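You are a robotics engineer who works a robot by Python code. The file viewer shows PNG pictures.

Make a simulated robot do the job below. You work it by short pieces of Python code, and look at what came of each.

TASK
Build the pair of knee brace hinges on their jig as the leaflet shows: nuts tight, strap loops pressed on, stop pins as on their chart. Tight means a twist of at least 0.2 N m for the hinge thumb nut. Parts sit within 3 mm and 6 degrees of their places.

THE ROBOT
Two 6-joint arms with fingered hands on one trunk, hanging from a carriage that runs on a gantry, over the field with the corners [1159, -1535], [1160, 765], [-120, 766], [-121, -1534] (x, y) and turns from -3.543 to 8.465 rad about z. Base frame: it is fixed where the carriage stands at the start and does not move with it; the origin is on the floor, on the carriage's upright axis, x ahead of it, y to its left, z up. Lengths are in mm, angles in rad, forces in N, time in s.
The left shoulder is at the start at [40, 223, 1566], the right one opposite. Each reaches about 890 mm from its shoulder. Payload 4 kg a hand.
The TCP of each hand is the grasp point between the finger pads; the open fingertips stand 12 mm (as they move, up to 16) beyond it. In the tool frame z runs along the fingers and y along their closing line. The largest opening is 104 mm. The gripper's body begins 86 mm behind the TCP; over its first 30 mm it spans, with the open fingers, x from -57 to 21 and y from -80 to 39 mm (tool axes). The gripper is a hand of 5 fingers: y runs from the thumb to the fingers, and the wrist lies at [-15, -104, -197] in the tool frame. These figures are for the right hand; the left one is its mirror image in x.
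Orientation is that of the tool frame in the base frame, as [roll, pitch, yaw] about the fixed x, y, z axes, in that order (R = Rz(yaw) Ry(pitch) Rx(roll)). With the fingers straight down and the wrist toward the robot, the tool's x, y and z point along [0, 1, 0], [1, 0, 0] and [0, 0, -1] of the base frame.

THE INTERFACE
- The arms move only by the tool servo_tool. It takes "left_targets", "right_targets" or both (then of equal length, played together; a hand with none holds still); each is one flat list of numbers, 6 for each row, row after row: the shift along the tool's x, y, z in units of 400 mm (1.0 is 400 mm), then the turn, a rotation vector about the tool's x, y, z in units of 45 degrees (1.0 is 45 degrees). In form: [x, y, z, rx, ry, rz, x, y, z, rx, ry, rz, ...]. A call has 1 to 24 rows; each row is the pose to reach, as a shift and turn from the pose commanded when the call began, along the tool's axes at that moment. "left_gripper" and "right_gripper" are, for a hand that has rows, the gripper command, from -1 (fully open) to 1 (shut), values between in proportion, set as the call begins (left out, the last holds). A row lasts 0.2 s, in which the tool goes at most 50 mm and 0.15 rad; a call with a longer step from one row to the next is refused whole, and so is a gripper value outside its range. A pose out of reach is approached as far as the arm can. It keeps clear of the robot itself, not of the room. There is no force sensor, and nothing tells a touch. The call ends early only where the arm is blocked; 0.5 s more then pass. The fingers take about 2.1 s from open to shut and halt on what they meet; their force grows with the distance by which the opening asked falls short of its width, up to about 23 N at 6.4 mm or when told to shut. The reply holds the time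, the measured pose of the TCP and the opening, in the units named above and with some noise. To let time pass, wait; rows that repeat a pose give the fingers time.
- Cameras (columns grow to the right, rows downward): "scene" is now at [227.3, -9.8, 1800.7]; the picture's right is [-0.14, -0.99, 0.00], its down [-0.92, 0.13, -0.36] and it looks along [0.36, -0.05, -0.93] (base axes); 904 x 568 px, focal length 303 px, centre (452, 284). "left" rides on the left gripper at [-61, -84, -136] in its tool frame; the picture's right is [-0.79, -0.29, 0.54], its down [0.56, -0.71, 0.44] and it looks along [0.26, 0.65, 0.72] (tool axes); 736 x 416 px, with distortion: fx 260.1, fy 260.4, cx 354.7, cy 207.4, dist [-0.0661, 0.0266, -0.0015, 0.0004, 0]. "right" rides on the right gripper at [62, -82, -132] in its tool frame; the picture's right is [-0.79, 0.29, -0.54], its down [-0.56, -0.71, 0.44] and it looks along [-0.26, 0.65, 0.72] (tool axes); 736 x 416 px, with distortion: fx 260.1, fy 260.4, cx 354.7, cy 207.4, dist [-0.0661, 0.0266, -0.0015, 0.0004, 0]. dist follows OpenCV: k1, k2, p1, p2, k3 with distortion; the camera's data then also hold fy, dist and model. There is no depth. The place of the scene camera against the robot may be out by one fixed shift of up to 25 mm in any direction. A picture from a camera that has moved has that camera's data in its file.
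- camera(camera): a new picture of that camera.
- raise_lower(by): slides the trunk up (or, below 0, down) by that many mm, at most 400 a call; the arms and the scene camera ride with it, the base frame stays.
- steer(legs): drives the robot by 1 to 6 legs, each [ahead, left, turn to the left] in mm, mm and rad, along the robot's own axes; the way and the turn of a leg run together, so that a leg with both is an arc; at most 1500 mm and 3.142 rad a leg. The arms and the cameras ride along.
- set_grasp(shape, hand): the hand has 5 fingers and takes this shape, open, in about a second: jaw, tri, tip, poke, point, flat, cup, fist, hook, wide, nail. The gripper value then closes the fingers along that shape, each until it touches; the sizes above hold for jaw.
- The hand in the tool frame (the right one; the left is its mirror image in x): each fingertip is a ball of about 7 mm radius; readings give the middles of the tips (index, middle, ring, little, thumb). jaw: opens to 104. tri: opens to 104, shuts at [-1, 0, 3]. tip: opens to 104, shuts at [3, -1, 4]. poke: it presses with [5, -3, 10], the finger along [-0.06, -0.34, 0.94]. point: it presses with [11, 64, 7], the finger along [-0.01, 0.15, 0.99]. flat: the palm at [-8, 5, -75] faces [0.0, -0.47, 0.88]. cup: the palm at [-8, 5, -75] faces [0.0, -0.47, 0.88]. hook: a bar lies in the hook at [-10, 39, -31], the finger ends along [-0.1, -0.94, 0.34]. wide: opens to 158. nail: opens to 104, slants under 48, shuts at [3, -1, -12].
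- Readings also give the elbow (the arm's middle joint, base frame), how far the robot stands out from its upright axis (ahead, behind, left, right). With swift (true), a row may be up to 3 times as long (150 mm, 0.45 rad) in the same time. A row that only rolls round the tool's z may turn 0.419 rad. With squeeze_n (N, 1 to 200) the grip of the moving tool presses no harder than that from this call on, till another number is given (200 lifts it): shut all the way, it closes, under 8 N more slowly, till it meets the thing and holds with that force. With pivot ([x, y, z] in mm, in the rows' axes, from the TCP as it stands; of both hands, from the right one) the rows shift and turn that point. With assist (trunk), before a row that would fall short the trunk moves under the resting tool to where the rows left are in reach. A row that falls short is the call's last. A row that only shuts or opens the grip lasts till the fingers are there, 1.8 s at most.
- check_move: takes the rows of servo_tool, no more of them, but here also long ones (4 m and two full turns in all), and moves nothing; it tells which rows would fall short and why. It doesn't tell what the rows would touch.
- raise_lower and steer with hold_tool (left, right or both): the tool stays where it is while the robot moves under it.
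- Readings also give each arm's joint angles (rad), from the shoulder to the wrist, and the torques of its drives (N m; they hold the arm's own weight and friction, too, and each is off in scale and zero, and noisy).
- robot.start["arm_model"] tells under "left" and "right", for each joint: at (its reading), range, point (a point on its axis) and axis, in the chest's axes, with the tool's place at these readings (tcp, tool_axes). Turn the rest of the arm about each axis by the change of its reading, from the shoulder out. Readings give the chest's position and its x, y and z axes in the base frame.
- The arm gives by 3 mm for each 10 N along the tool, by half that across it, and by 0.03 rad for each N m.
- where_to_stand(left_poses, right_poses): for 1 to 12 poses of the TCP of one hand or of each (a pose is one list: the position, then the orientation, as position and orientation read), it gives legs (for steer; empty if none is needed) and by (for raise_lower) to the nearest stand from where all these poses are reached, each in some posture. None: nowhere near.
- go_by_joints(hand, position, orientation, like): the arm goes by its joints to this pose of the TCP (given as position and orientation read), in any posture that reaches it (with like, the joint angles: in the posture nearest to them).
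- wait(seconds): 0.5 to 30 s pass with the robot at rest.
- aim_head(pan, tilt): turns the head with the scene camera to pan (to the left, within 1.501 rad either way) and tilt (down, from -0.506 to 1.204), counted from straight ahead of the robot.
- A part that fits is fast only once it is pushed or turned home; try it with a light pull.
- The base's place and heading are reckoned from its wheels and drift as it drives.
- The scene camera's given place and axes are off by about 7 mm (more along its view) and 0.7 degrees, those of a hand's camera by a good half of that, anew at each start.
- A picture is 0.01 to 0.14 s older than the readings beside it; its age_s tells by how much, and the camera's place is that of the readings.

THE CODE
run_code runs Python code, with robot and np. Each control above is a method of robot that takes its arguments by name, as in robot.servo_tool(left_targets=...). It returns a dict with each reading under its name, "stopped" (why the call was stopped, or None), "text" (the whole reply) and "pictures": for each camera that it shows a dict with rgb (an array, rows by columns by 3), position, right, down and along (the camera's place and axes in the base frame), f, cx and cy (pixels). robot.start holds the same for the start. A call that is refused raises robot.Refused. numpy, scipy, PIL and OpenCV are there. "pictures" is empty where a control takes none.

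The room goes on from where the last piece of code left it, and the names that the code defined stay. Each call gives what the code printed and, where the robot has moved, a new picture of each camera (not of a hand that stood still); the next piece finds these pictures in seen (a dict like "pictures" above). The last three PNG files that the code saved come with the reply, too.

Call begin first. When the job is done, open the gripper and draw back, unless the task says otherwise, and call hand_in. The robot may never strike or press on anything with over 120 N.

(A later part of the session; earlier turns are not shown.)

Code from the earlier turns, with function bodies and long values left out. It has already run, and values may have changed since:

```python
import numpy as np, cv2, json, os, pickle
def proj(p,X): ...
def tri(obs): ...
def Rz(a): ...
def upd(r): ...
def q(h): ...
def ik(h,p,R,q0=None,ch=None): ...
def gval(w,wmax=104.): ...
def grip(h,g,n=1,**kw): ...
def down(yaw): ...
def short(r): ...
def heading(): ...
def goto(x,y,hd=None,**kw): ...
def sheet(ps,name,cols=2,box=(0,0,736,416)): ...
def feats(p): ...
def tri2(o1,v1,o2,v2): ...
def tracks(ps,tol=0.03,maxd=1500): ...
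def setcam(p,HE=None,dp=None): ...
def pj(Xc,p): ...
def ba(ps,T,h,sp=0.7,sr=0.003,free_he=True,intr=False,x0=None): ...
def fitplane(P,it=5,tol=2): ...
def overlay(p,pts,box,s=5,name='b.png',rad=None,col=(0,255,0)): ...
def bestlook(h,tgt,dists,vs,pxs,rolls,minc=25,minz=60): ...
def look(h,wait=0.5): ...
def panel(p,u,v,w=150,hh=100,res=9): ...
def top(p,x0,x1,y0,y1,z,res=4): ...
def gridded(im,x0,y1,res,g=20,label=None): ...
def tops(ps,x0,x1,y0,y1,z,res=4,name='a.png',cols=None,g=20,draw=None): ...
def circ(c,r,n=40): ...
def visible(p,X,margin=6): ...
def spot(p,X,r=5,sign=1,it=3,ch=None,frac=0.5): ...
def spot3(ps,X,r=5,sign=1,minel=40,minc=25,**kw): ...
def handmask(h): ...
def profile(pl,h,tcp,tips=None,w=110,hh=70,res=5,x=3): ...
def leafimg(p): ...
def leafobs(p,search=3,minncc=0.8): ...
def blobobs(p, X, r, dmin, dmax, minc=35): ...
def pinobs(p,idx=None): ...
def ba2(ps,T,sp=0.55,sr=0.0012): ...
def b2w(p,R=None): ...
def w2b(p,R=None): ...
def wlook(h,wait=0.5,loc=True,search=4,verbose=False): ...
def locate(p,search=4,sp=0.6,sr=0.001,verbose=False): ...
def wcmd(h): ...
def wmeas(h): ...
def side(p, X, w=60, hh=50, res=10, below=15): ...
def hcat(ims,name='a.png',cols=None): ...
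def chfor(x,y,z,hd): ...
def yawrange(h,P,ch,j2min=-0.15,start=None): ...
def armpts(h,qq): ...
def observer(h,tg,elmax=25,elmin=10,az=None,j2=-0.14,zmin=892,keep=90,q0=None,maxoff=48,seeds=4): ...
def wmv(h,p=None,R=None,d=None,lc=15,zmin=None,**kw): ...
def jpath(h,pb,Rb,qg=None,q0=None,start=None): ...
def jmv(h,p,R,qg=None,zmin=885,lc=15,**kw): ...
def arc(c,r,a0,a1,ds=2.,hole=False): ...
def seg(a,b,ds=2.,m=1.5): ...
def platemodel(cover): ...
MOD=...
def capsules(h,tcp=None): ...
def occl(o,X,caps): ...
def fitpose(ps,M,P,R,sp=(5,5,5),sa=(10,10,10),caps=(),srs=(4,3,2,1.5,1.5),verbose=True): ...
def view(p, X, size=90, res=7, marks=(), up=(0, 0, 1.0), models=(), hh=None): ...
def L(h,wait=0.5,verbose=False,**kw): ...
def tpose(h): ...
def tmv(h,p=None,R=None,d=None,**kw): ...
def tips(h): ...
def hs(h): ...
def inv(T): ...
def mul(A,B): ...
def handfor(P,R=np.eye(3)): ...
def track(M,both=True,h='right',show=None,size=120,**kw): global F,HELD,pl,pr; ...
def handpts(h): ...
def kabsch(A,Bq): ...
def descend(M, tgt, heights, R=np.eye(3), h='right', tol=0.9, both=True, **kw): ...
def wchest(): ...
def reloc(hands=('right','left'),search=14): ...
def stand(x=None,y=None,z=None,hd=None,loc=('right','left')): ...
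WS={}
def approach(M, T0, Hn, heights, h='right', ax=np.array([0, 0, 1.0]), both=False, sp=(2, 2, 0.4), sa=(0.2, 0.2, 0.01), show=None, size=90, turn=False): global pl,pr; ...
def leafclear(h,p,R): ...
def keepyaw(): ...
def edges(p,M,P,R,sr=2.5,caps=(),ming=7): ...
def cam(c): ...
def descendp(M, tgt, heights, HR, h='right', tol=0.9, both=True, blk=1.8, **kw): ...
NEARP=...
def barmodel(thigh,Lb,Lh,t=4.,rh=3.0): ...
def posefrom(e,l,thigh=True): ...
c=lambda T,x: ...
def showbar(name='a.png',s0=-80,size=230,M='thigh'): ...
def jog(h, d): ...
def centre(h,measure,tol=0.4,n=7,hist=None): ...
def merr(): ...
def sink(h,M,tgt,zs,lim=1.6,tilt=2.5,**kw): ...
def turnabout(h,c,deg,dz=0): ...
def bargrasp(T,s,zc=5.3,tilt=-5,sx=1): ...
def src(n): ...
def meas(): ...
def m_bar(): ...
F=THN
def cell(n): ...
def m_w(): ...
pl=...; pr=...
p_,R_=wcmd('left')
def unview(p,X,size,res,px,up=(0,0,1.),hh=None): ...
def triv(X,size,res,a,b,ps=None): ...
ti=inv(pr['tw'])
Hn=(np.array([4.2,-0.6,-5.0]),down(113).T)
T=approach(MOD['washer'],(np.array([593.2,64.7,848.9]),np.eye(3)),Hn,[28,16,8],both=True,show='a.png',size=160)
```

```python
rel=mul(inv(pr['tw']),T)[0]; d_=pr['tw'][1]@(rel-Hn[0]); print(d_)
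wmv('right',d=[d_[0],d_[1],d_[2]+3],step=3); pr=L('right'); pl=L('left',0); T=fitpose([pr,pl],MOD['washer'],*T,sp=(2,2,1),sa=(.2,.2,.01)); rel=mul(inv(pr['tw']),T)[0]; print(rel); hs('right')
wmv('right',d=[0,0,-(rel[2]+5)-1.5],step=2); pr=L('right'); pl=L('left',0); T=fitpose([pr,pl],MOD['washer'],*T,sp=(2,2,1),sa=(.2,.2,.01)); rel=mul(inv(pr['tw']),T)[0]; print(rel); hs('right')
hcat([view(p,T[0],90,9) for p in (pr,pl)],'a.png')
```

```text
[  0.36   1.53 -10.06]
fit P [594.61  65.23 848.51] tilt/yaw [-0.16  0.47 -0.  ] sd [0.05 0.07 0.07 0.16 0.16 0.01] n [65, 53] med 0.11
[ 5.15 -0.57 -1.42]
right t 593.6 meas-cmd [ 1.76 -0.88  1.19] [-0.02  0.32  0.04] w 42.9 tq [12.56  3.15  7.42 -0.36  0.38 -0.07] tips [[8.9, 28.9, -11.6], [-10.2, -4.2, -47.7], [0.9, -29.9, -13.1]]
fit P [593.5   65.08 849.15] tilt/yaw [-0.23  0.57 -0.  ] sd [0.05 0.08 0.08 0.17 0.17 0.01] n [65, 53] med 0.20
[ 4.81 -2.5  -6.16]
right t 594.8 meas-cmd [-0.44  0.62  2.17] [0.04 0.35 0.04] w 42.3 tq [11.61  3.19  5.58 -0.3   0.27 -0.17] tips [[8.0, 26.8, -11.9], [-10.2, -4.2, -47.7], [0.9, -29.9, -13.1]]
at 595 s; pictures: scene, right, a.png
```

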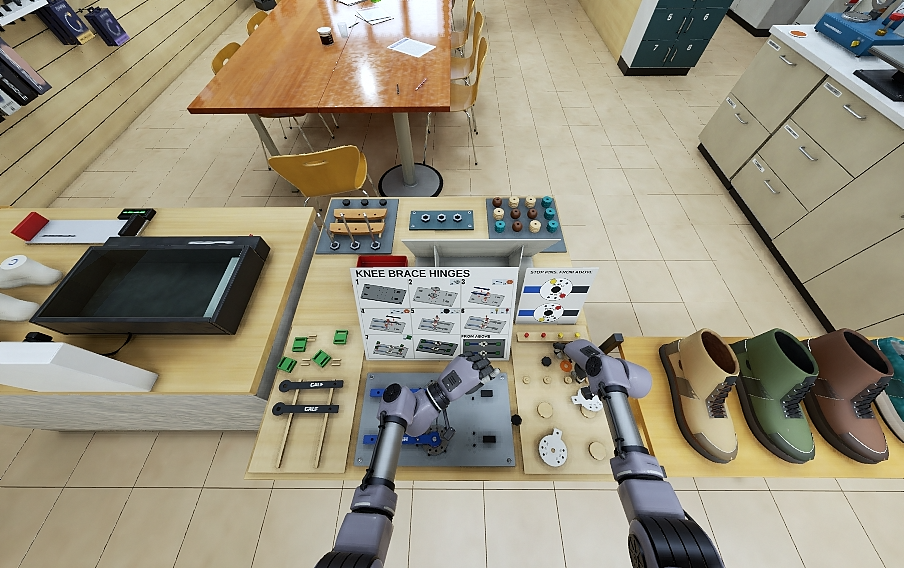

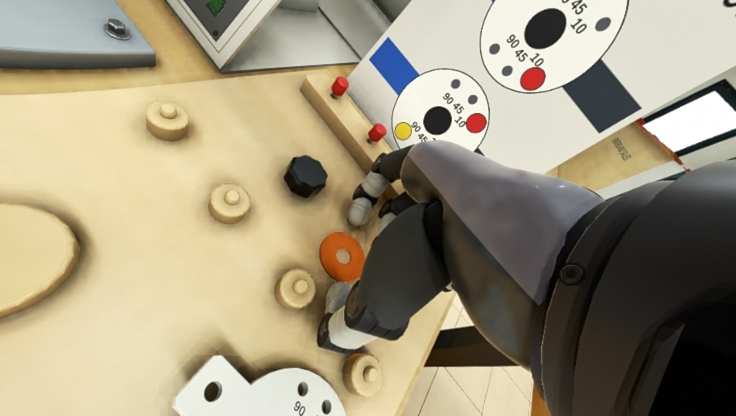

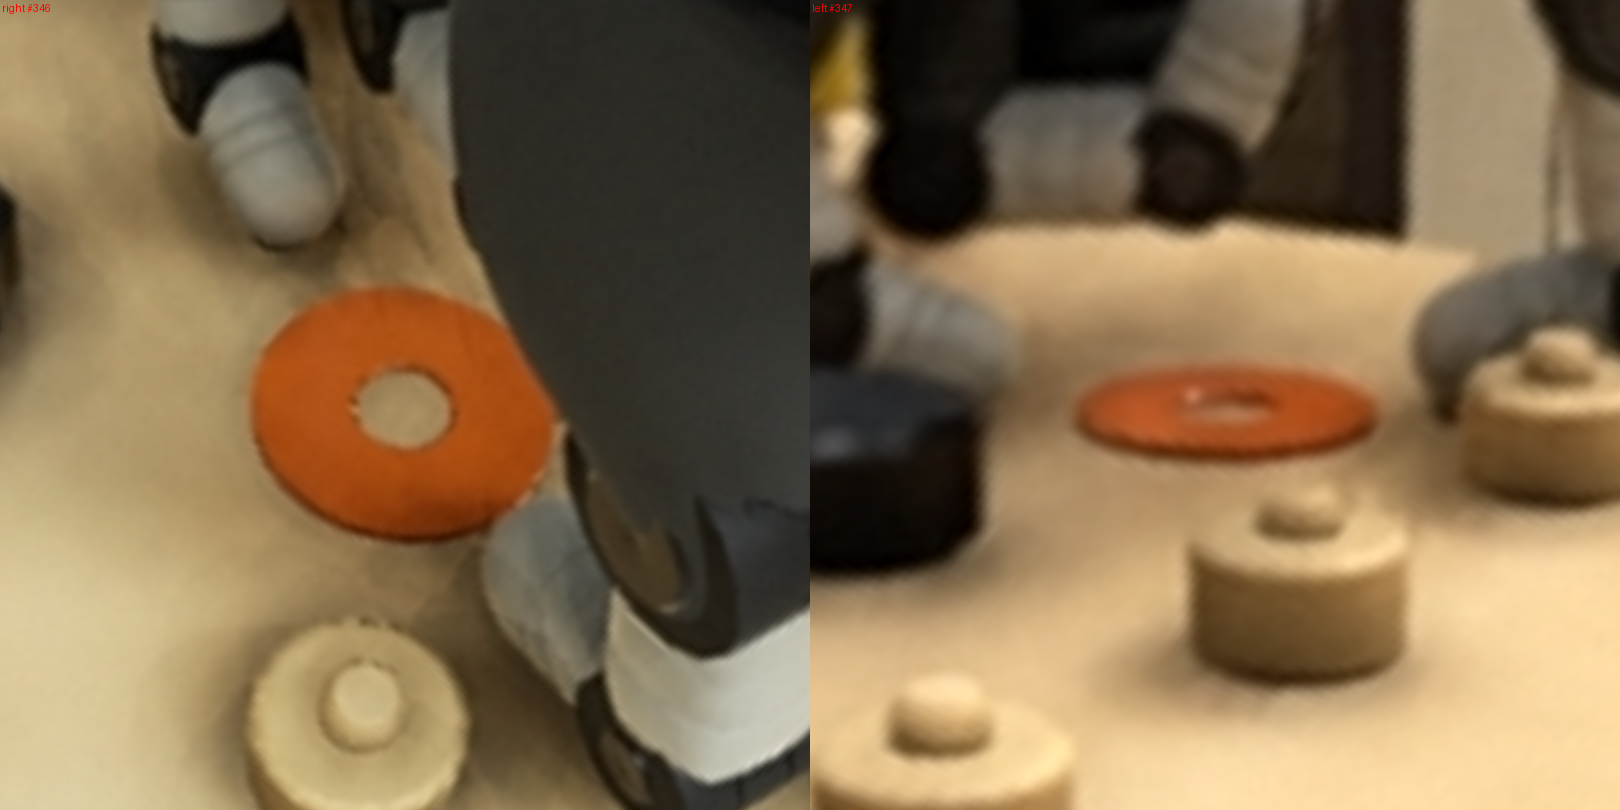

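```python
grip('right',1,squeeze_n=5); pr=L('right',0.7); pl=L('left',0); hs('right'); p0=(pr,pl)
HELD=mul(inv(pr['tw']),T); HELD=(np.array([4.2,-0.6,-5.5]),HELD[1])
wmv('right',d=[0,0,24],step=8); track(MOD['washer'],sa=(10,10,.01),sp=(3,3,3),srs=(6,4,3,2,1.5)); hs('right')
hcat([view(p,X,70,10) for p,X in [(p0[0],T[0]),(p0[1],T[0]),(pr,F[0]),(pl,F[0])]],'a.png',2)
```

```text
right t 596.2 meas-cmd [-0.24  0.42  1.77] [0.04 0.35 0.04] w 28.8 tq [10.81  2.82  6.14 -0.49  0.18 -0.11] tips [[7.7, 18.9, -12.7], [-10.2, -3.7, -50.2], [0.8, -23.5, -13.5]]
fit P [593.46  64.33 871.04] tilt/yaw [-1.31  0.19 -0.01] sd [0.06 0.1  0.11 0.3  0.42 0.01] n [58, 43] med 0.19
   held [ 4.82 -1.69 -6.05] off [-0.14 -0.88  0.17] lm [0, 0] w 27.0 tq [12.63  3.49  7.27 -0.38  0.41 -0.06]
right t 597.8 meas-cmd [-0.14 -0.88  0.17] [-0.02  0.32  0.04] w 27.0 tq [12.63  3.49  7.27 -0.38  0.41 -0.06] tips [[7.7, 18.9, -12.7], [-10.0, -3.1, -56.4], [-0.6, -22.6, -12.8]]
at 598 s; pictures: scene, right, a.png
```

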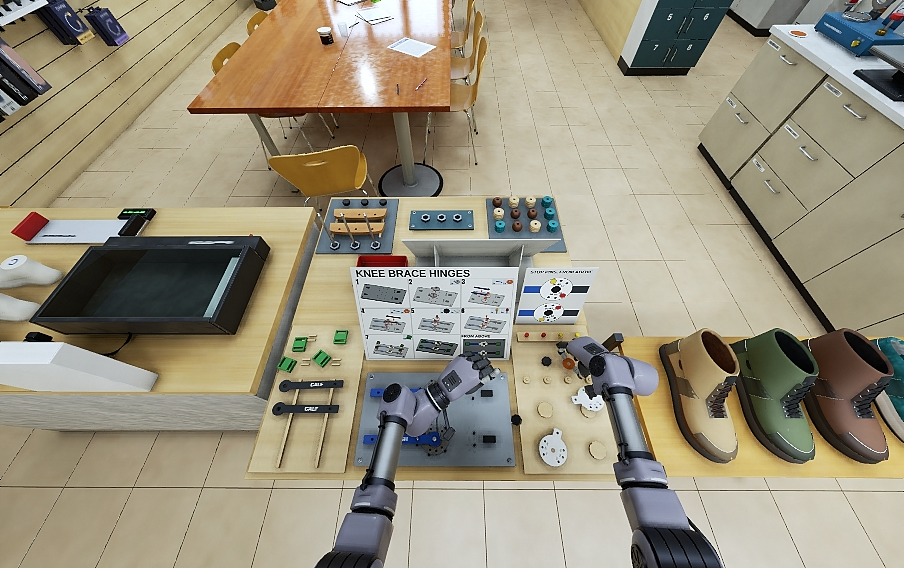

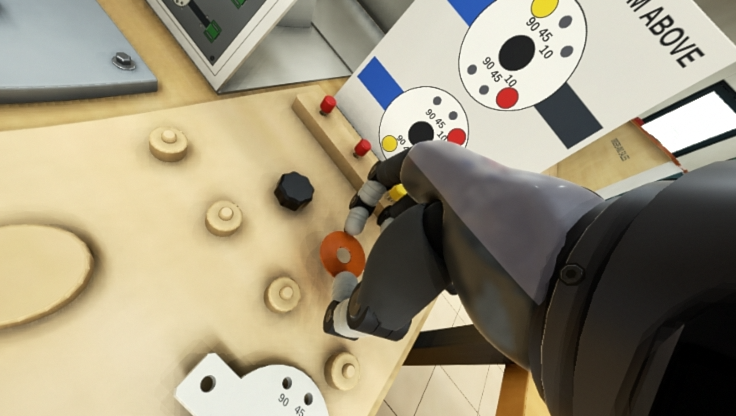

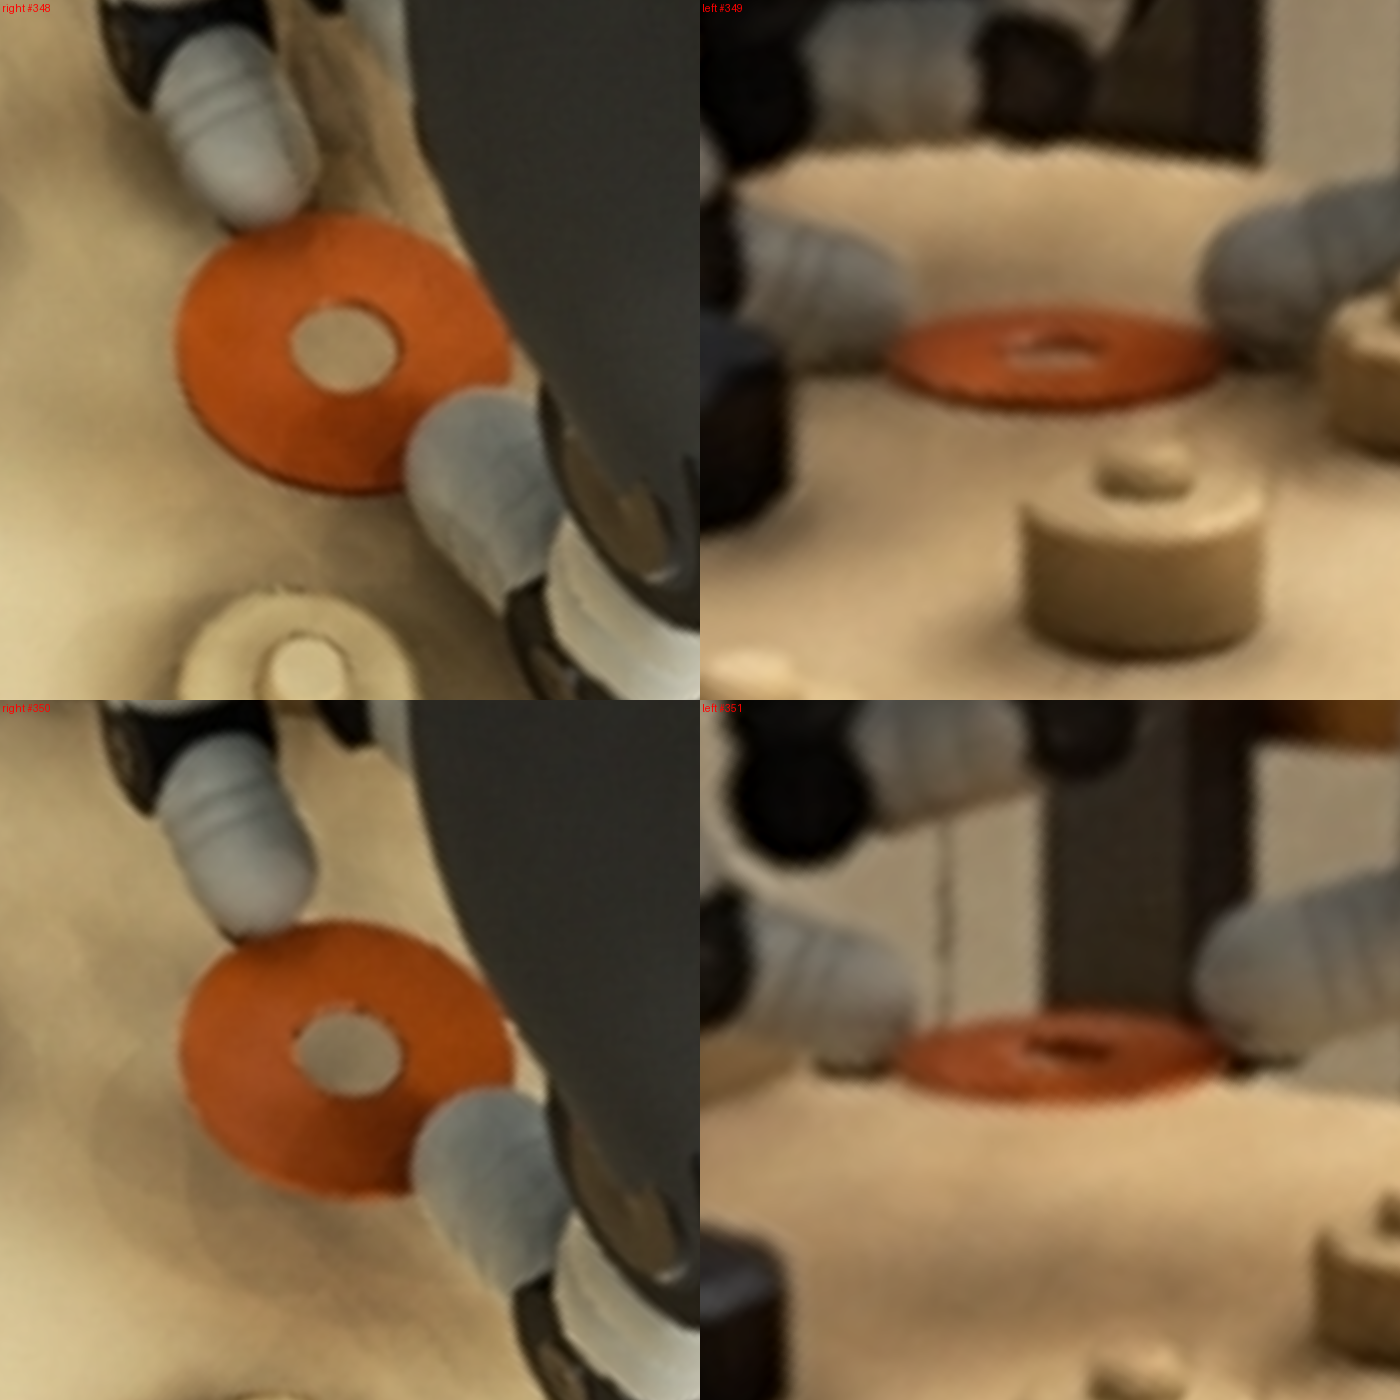

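```python
wmv('right',d=[0,0,40],step=8); tmv('right',[500,-90,920],down(118),step=20,astep=.08)
stand(27,-490,1490)
oLn=observer('left',(220,-125,870),zmin=900,maxoff=42,az=(27,3),q0=q('left'),seeds=1,elmax=24)
jmv('left',*oLn,zmin=890)
tgt=np.r_[NEARP[0][:2],864.5]; HR=down(112); print(ik('right',*w2b(tgt,HR)))
tmv('right',tgt+[0,0,45]-HR@HELD[0],HR,step=20); tmv('right',tgt+[0,0,24]-HR@HELD[0],HR,step=8)
track(MOD['washer'],sa=(5,5,.01),sp=(3,3,3),srs=(6,4,3,2,1.5),show='a.png',size=80)
B=fitpose([pr,pl],MOD['base'],*NEARP,sp=(1,1,.3),sa=(.2,.2,1))
```

```text
stand [  33.15 -489.45 1489.98] hd 89.34
  reloc right n 64 med 0.04 dp [-1.03  1.23 -0.16] [ 0.04  0.08 -0.02]
  reloc left n 48 med 0.06 dp [0.25 0.79 0.08] [-0.11 -0.01 -0.05]
  WB yaw -0.06 shift at the jig [0.35 0.13 0.14] chest [  32.49 -488.36 1489.94]
observer left p [ 83.93 -81.62 966.88] d 257 px 585 268 el 19 az 24 cost 191 zmin 900 x range -200.0 109.0 q [-0.15 -0.14  0.    1.41  1.83 -1.   -2.09]
(array([-0.27, -0.14,  0.  ,  1.71,  0.19, -0.86, -0.56]), 1.4537792859939825e-13)
fit P [ 218.72 -124.87  888.46] tilt/yaw [-0.52  0.59 -0.82] sd [0.09 0.1  0.06 0.26 0.22 0.01] n [56, 43] med 0.34
   held [ 5.14 -1.42 -5.94] off [-0.28  0.18  0.08] lm [59, 37] w 27.2 tq [ 4.09 -2.08  7.91 -0.46  0.46 -0.04]
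fit P [ 219.64 -124.83  857.12] tilt/yaw [ 0.02 -0.01 -0.23] sd [0.07 0.05 0.04 0.08 0.08 0.14] n [107, 164] med 0.17
at 609 s; pictures: scene, right, left, a.png
```

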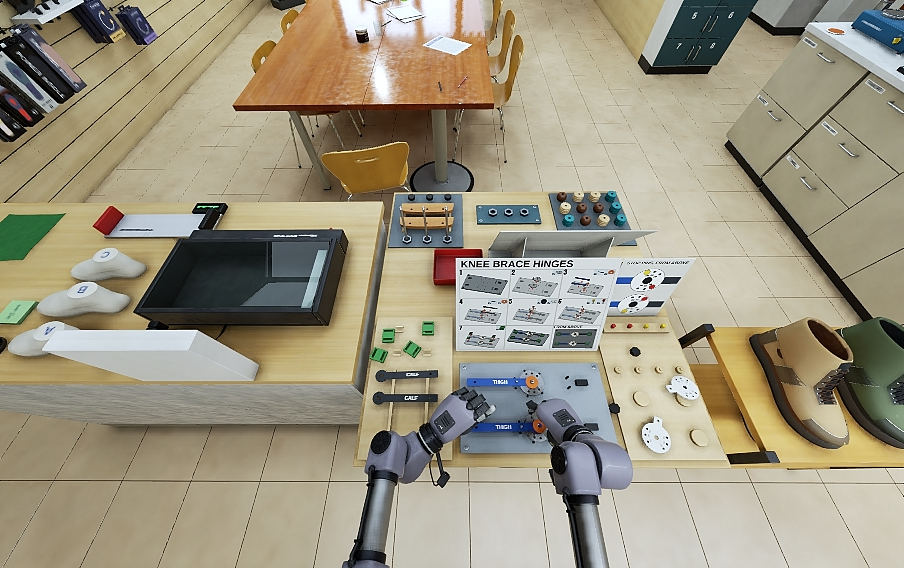

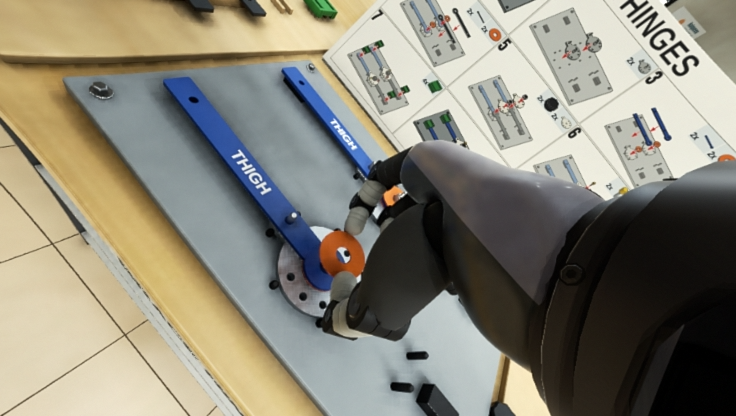

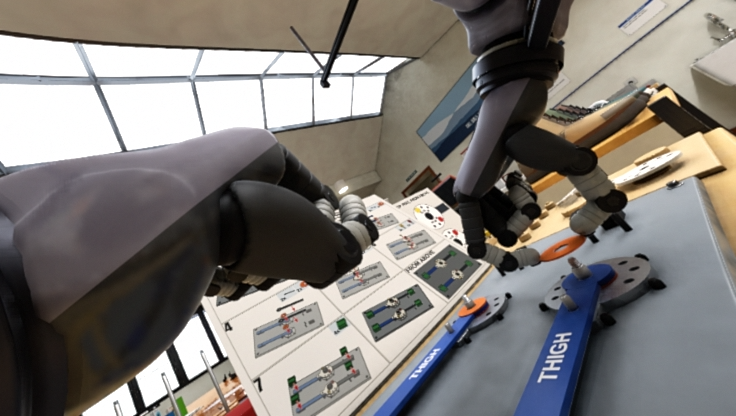

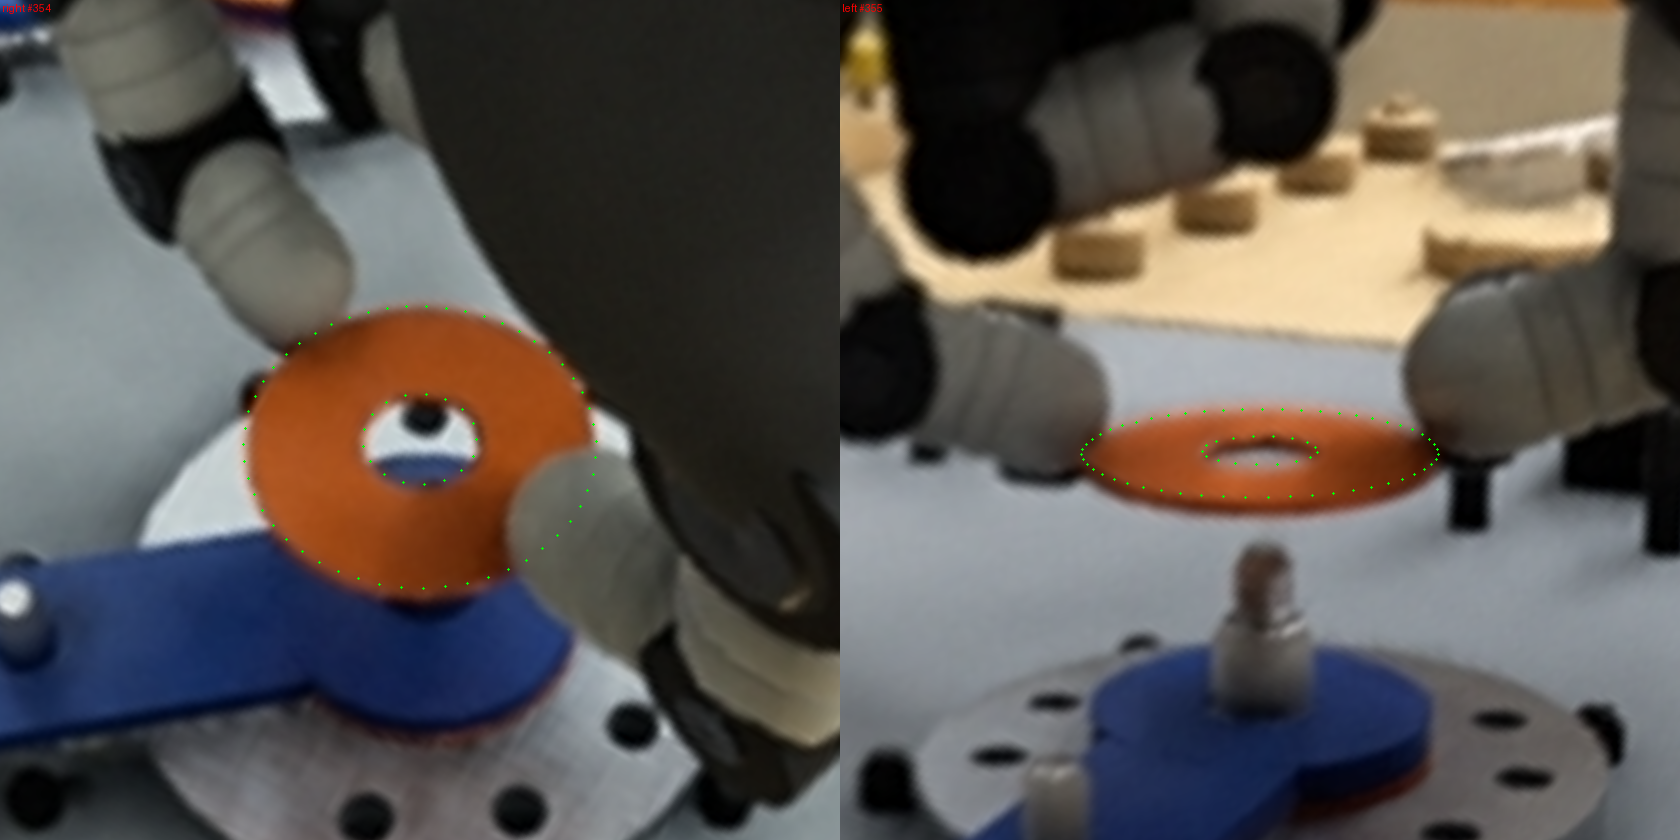

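```python
tgt=np.r_[B[0][:2],864.5]
wmv('right',d=[0,0,-6],step=3)
ok=centre('right',m_w,tol=0.6,n=5); print(ok)
if ok: ok=sink('right',MOD['washer'],tgt,[11,6,2.5],tilt=8,sa=(4,4,.01))
ims=[view(p,tgt+[0,0,5],80,7) for p in (pr,pl)]
if ok:
    grip('right',gval(42)); upd(robot.wait(seconds=0.7)); wmv('right',d=[0,0,40],step=8)
    pr=L('right'); pl=L('left',0)
    Wn2=fitpose([pr,pl],MOD['washer'],tgt,np.eye(3),sa=(5,5,.01))
hcat(ims+[view(p,tgt+[0,0,5],80,7) for p in (pr,pl)],'a.png',2)
```

```text
fit P [ 218.09 -124.99  882.72] tilt/yaw [-0.31  0.56 -0.87] sd [0.08 0.1  0.06 0.26 0.22 0.01] n [55, 42] med 0.28
   held [ 5.48 -1.38 -6.05] off [-0.58  0.15  0.23] lm [61, 37] w 27.2 tq [ 4.09 -1.81  7.71 -0.42  0.47 -0.07]
   centre 0 err [-1.54 -0.16]
fit P [ 219.09 -125.25  882.8 ] tilt/yaw [-0.37  0.61 -0.88] sd [0.08 0.1  0.06 0.27 0.21 0.01] n [55, 43] med 0.26
   held [ 5.68 -1.74 -6.4 ] off [-1.08  0.29 -0.03] lm [60, 37] w 27.2 tq [ 3.98 -1.54  7.64 -0.45  0.45 -0.1 ]
   centre 1 err [-0.55 -0.43]
True
fit P [ 219.73 -125.39  876.16] tilt/yaw [ 0.36  0.18 -0.91] sd [0.08 0.08 0.08 0.33 0.23 0.01] n [55, 38] med 0.24
   held [ 5.89 -2.3  -6.27] off [-0.45  0.75  0.77] lm [59, 37] w 27.2 tq [ 4.23 -1.46  7.57 -0.46  0.49 -0.03]
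   z 11 err [ 0.09 -0.56 11.66] tilt 0.4
fit P [ 219.48 -125.23  870.08] tilt/yaw [-3.25  4.19 -1.03] sd [0.07 0.09 0.06 0.26 0.22 0.01] n [50, 35] med 0.18
   held [ 5.83 -1.82 -5.82] off [-0.58  0.44  0.79] lm [55, 37] w 27.2 tq [ 4.22 -1.5   7.85 -0.5   0.5  -0.11]
   z 6 err [-0.16 -0.41  5.58] tilt 5.3
fit P [ 218.62 -125.4   867.28] tilt/yaw [-3.39  3.89 -1.  ] sd [0.07 0.08 0.06 0.23 0.21 0.01] n [48, 36] med 0.15
   held [ 5.93 -1.95 -6.07] off [-1.4   0.44  0.82] lm [54, 37] w 27.2 tq [ 3.96 -1.99  7.5  -0.41  0.42 -0.06]
   z 2.5 err [-1.01 -0.57  2.78] tilt 5.2
fit P [ 218.46 -125.79  864.46] tilt/yaw [1.43 0.02 0.  ] sd [0.08 0.08 0.07 0.3  0.26 0.01] n [59, 50] med 0.33
at 620 s; pictures: scene, right, a.png
```

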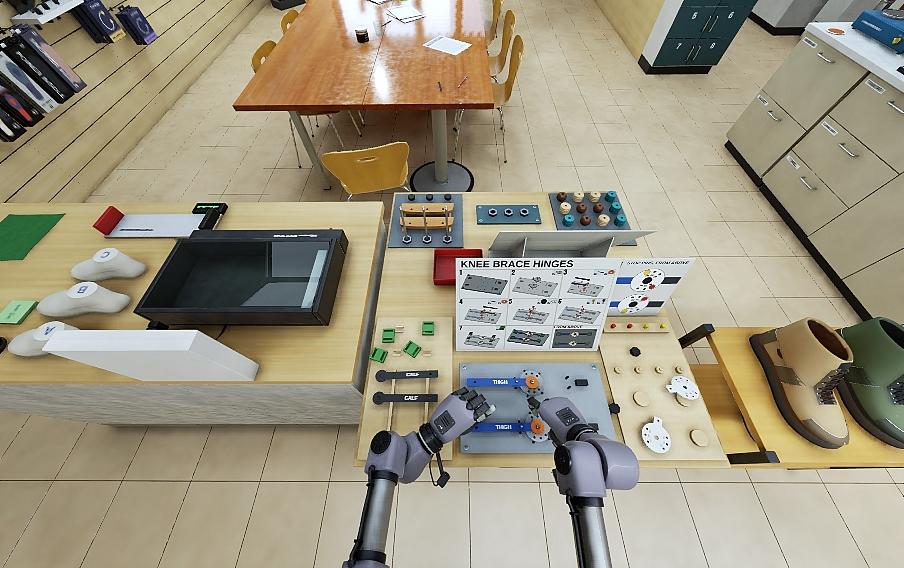

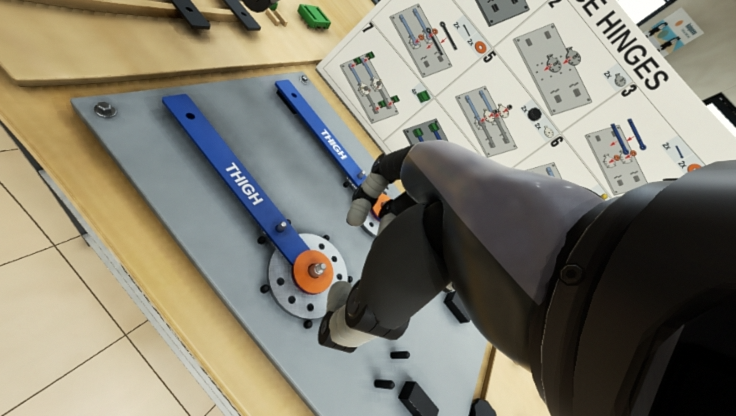

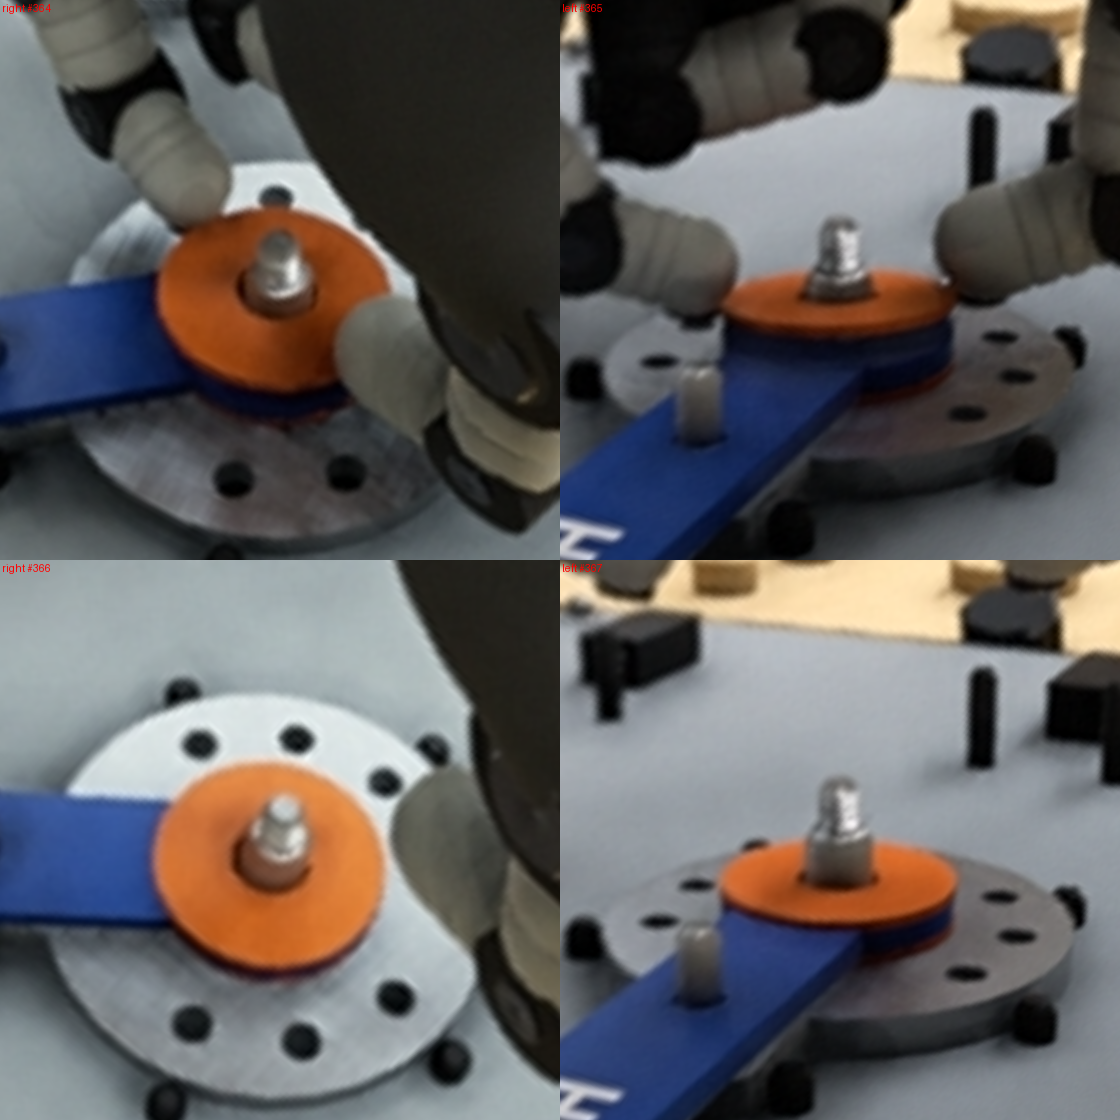

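```python
wmv('right',[300,-110,975],down(105))
upd(robot.set_grasp(shape='fist',hand='right'))
wmv('left',d=[-10,-10,45])
jmv('left',[-125,-70,975],down(90),qg=[-.1,0,0,1.9,.1,-1.2,-.2],zmin=900)
upd(robot.set_grasp(shape='tri',hand='left')); grip('left',gval(32))
stand(80,-470,1490)
oR=observer('right',(-135,-40,865),zmin=905,maxoff=42,az=(160,4),elmax=24,q0=[0.1,-.14,0,1.16,1.71,-.85,-1.99],seeds=1)
print(MOD['calf'].keys(),MOD['calf']['E'][:,0].min(),MOD['calf']['E'][:,0].max(),{k:v for k,v in MOD['thigh'].items() if k!='E'})
```

```text
left hand would fall short: row 2, 3, 4, 5, 6, 7, 8, 9, 10, 11, 12, 13 (row 2: the arm would meet the robot's body; short by 9.0 mm and 0.07 rad; no clear posture reaches the last pose from here; it does with the tool turned by [0.367, -0.367, 0.0] rad about the base axes; with assist the robot looks for a place from which the rows are in reach)
left fingertips at the last pose, as now bent (base frame): [[-117.0, -76.0, 1033.0], [-134.0, -78.0, 1032.0], [-150.0, -81.0, 1038.0], [-166.0, -82.0, 1042.0], [-104.0, -53.0, 994.0]]
Traceback (most recent call last):
  File "code118", line 4, in <module>
    jmv('left',[-125,-70,975],down(90),qg=[-.1,0,0,1.9,.1,-1.2,-.2],zmin=900)
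    ~~~^^^^^^^^^^^^^^^^^^^^^^^^^^^^^^^^^^^^^^^^^^^^^^^^^^^^^^^^^^^^^^^^^^^^^^
RuntimeError: would fall short
at 623 s; pictures: scene, right, left
```

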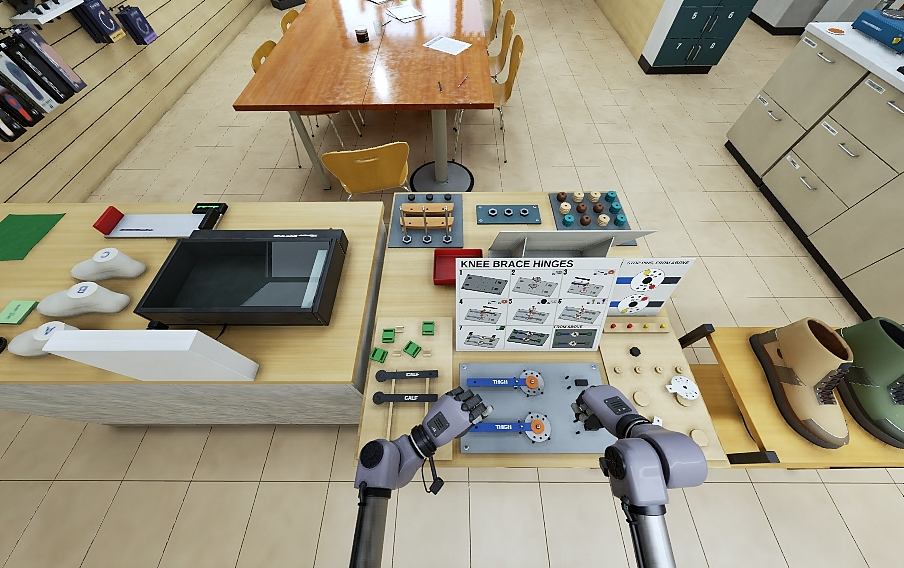

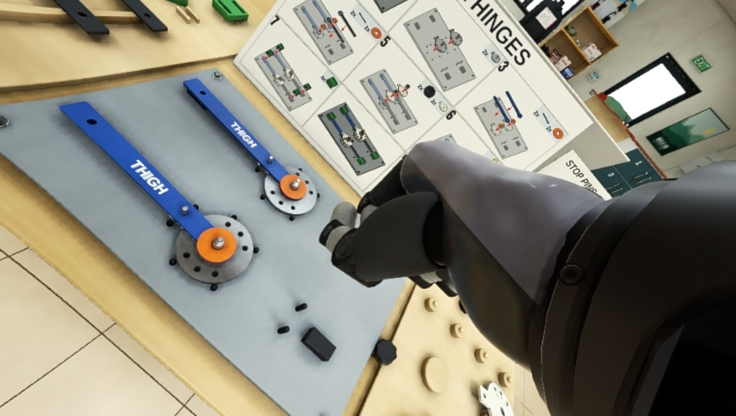

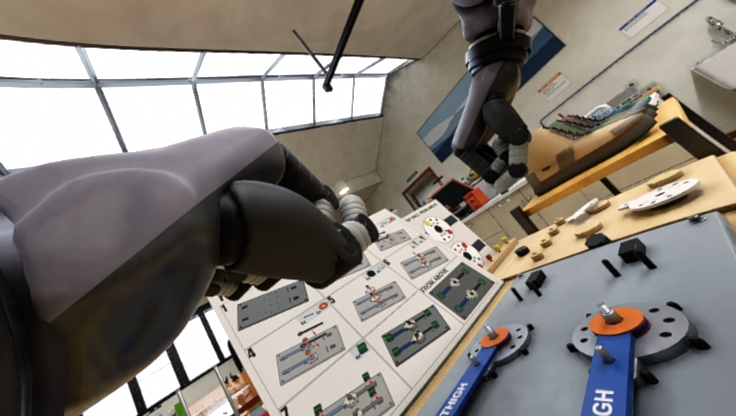

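```python
stand(100,-470,1490)
jmv('left',[-125,-70,975],down(90),qg=[-.1,0,0,1.9,.1,-1.2,-.2],zmin=900)
upd(robot.set_grasp(shape='tri',hand='left')); grip('left',gval(32))
oR=observer('right',(-135,-40,865),zmin=905,maxoff=42,az=(160,4),elmax=24,q0=[0.1,-.14,0,1.16,1.71,-.85,-1.99],seeds=1)
print(MOD['calf'].keys(),MOD['calf']['E'][:,0].min(),MOD['calf']['E'][:,0].max(),{k:v for k,v in MOD['thigh'].items() if k!='E'})
```

```text
stand [ 100.31 -469.53 1489.44] hd 89.29
  reloc right n 74 med 0.04 dp [ 0.25  0.66 -0.93] [-0.04 -0.    0.11]
  reloc left n 31 med 0.06 dp [-1.02 -0.03 -1.84] [-0.05  0.01  0.03]
  WB yaw 0.00 shift at the jig [-0.05  0.4  -1.24] chest [ 100.37 -469.4  1488.06]
observer right p [ 34.77  16.59 969.86] d 313 px 122 261 el 18 az 164 cost 232 zmin 905 x range 12.0 329.0 q [ 0.17 -0.14  0.    1.08  1.78 -1.08 -2.06]
dict_keys(['E', 't']) -17.0 160.0 {'t': 4.0, 'chan': 'blue', 'holed': 6, 'holemin': 2.5}
at 632 s; pictures: scene, right, left
```

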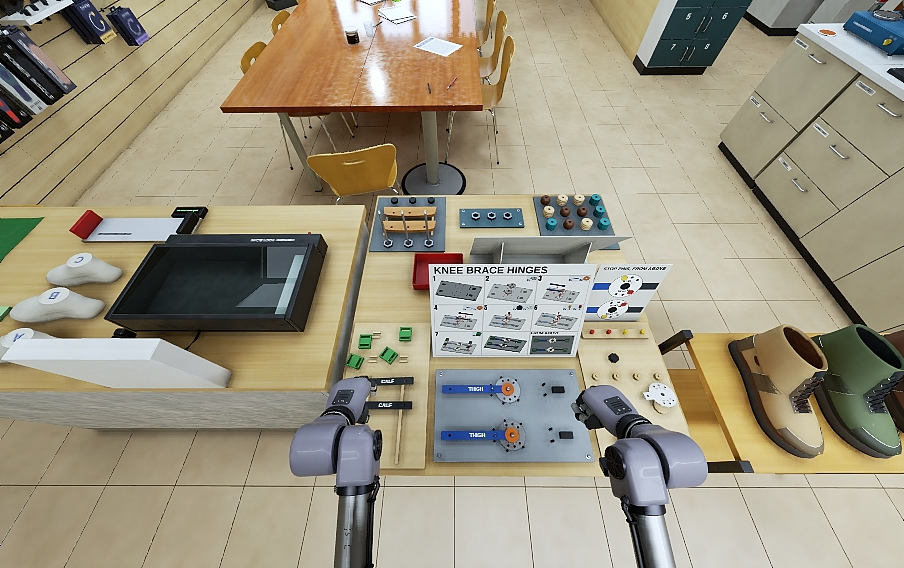

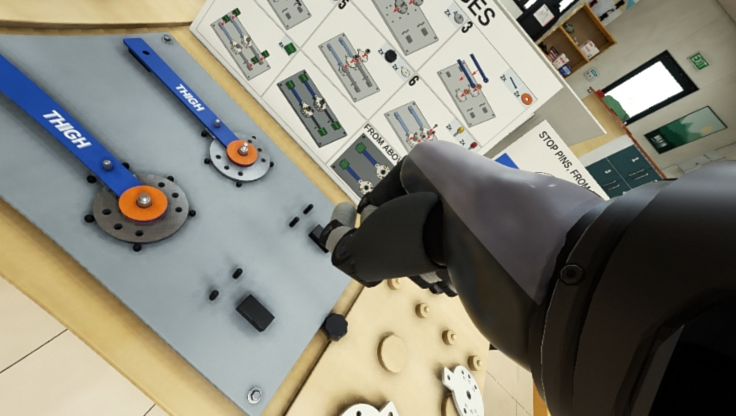

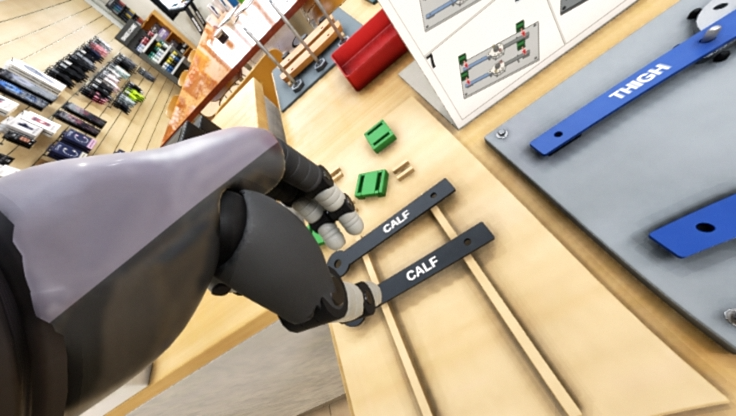

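```python
wmv('right',d=[0,0,25])
jmv('right',oR[0]+[0,-10,30],oR[1],qg=[0.17,-.14,0,1.08,1.78,-1.08,-2.06],zmin=895)
wmv('right',*oR,step=15)
MOD['calf'].update(chan='dark',holed=6,holemin=2.5)
pr=L('left'); pl=L('right',0); print(pr['nlm'],pl['nlm'])
CB=[fitpose([pr,pl],MOD['calf'],P_,Rz(a_),sp=(3,3,1),sa=(.5,.3,3),srs=(6,4,3,2,1.5,1.5)) for P_,a_ in [((-201,-53,861),0),((-201,8,861),1.5)]]
hcat([view(p,[-125,-20,860],230,7,hh=110,up=(0,1.,0) if p is pr else (0,0,1.),models=[(MOD['calf'],*c) for c in CB]) for p in (pr,pl)],'a.png',1)
```

```text
7 0
fit P [-200.29  -53.19  860.66] tilt/yaw [-0.64 -0.4  -0.34] sd [0.12 0.09 0.08 0.29 0.08 0.07] n [90, 114] med 0.16
fit P [-200.74    6.61  860.53] tilt/yaw [-1.37 -0.1   1.97] sd [0.12 0.11 0.09 0.22 0.05 0.07] n [114, 108] med 0.08
at 638 s; pictures: scene, right, a.png
```

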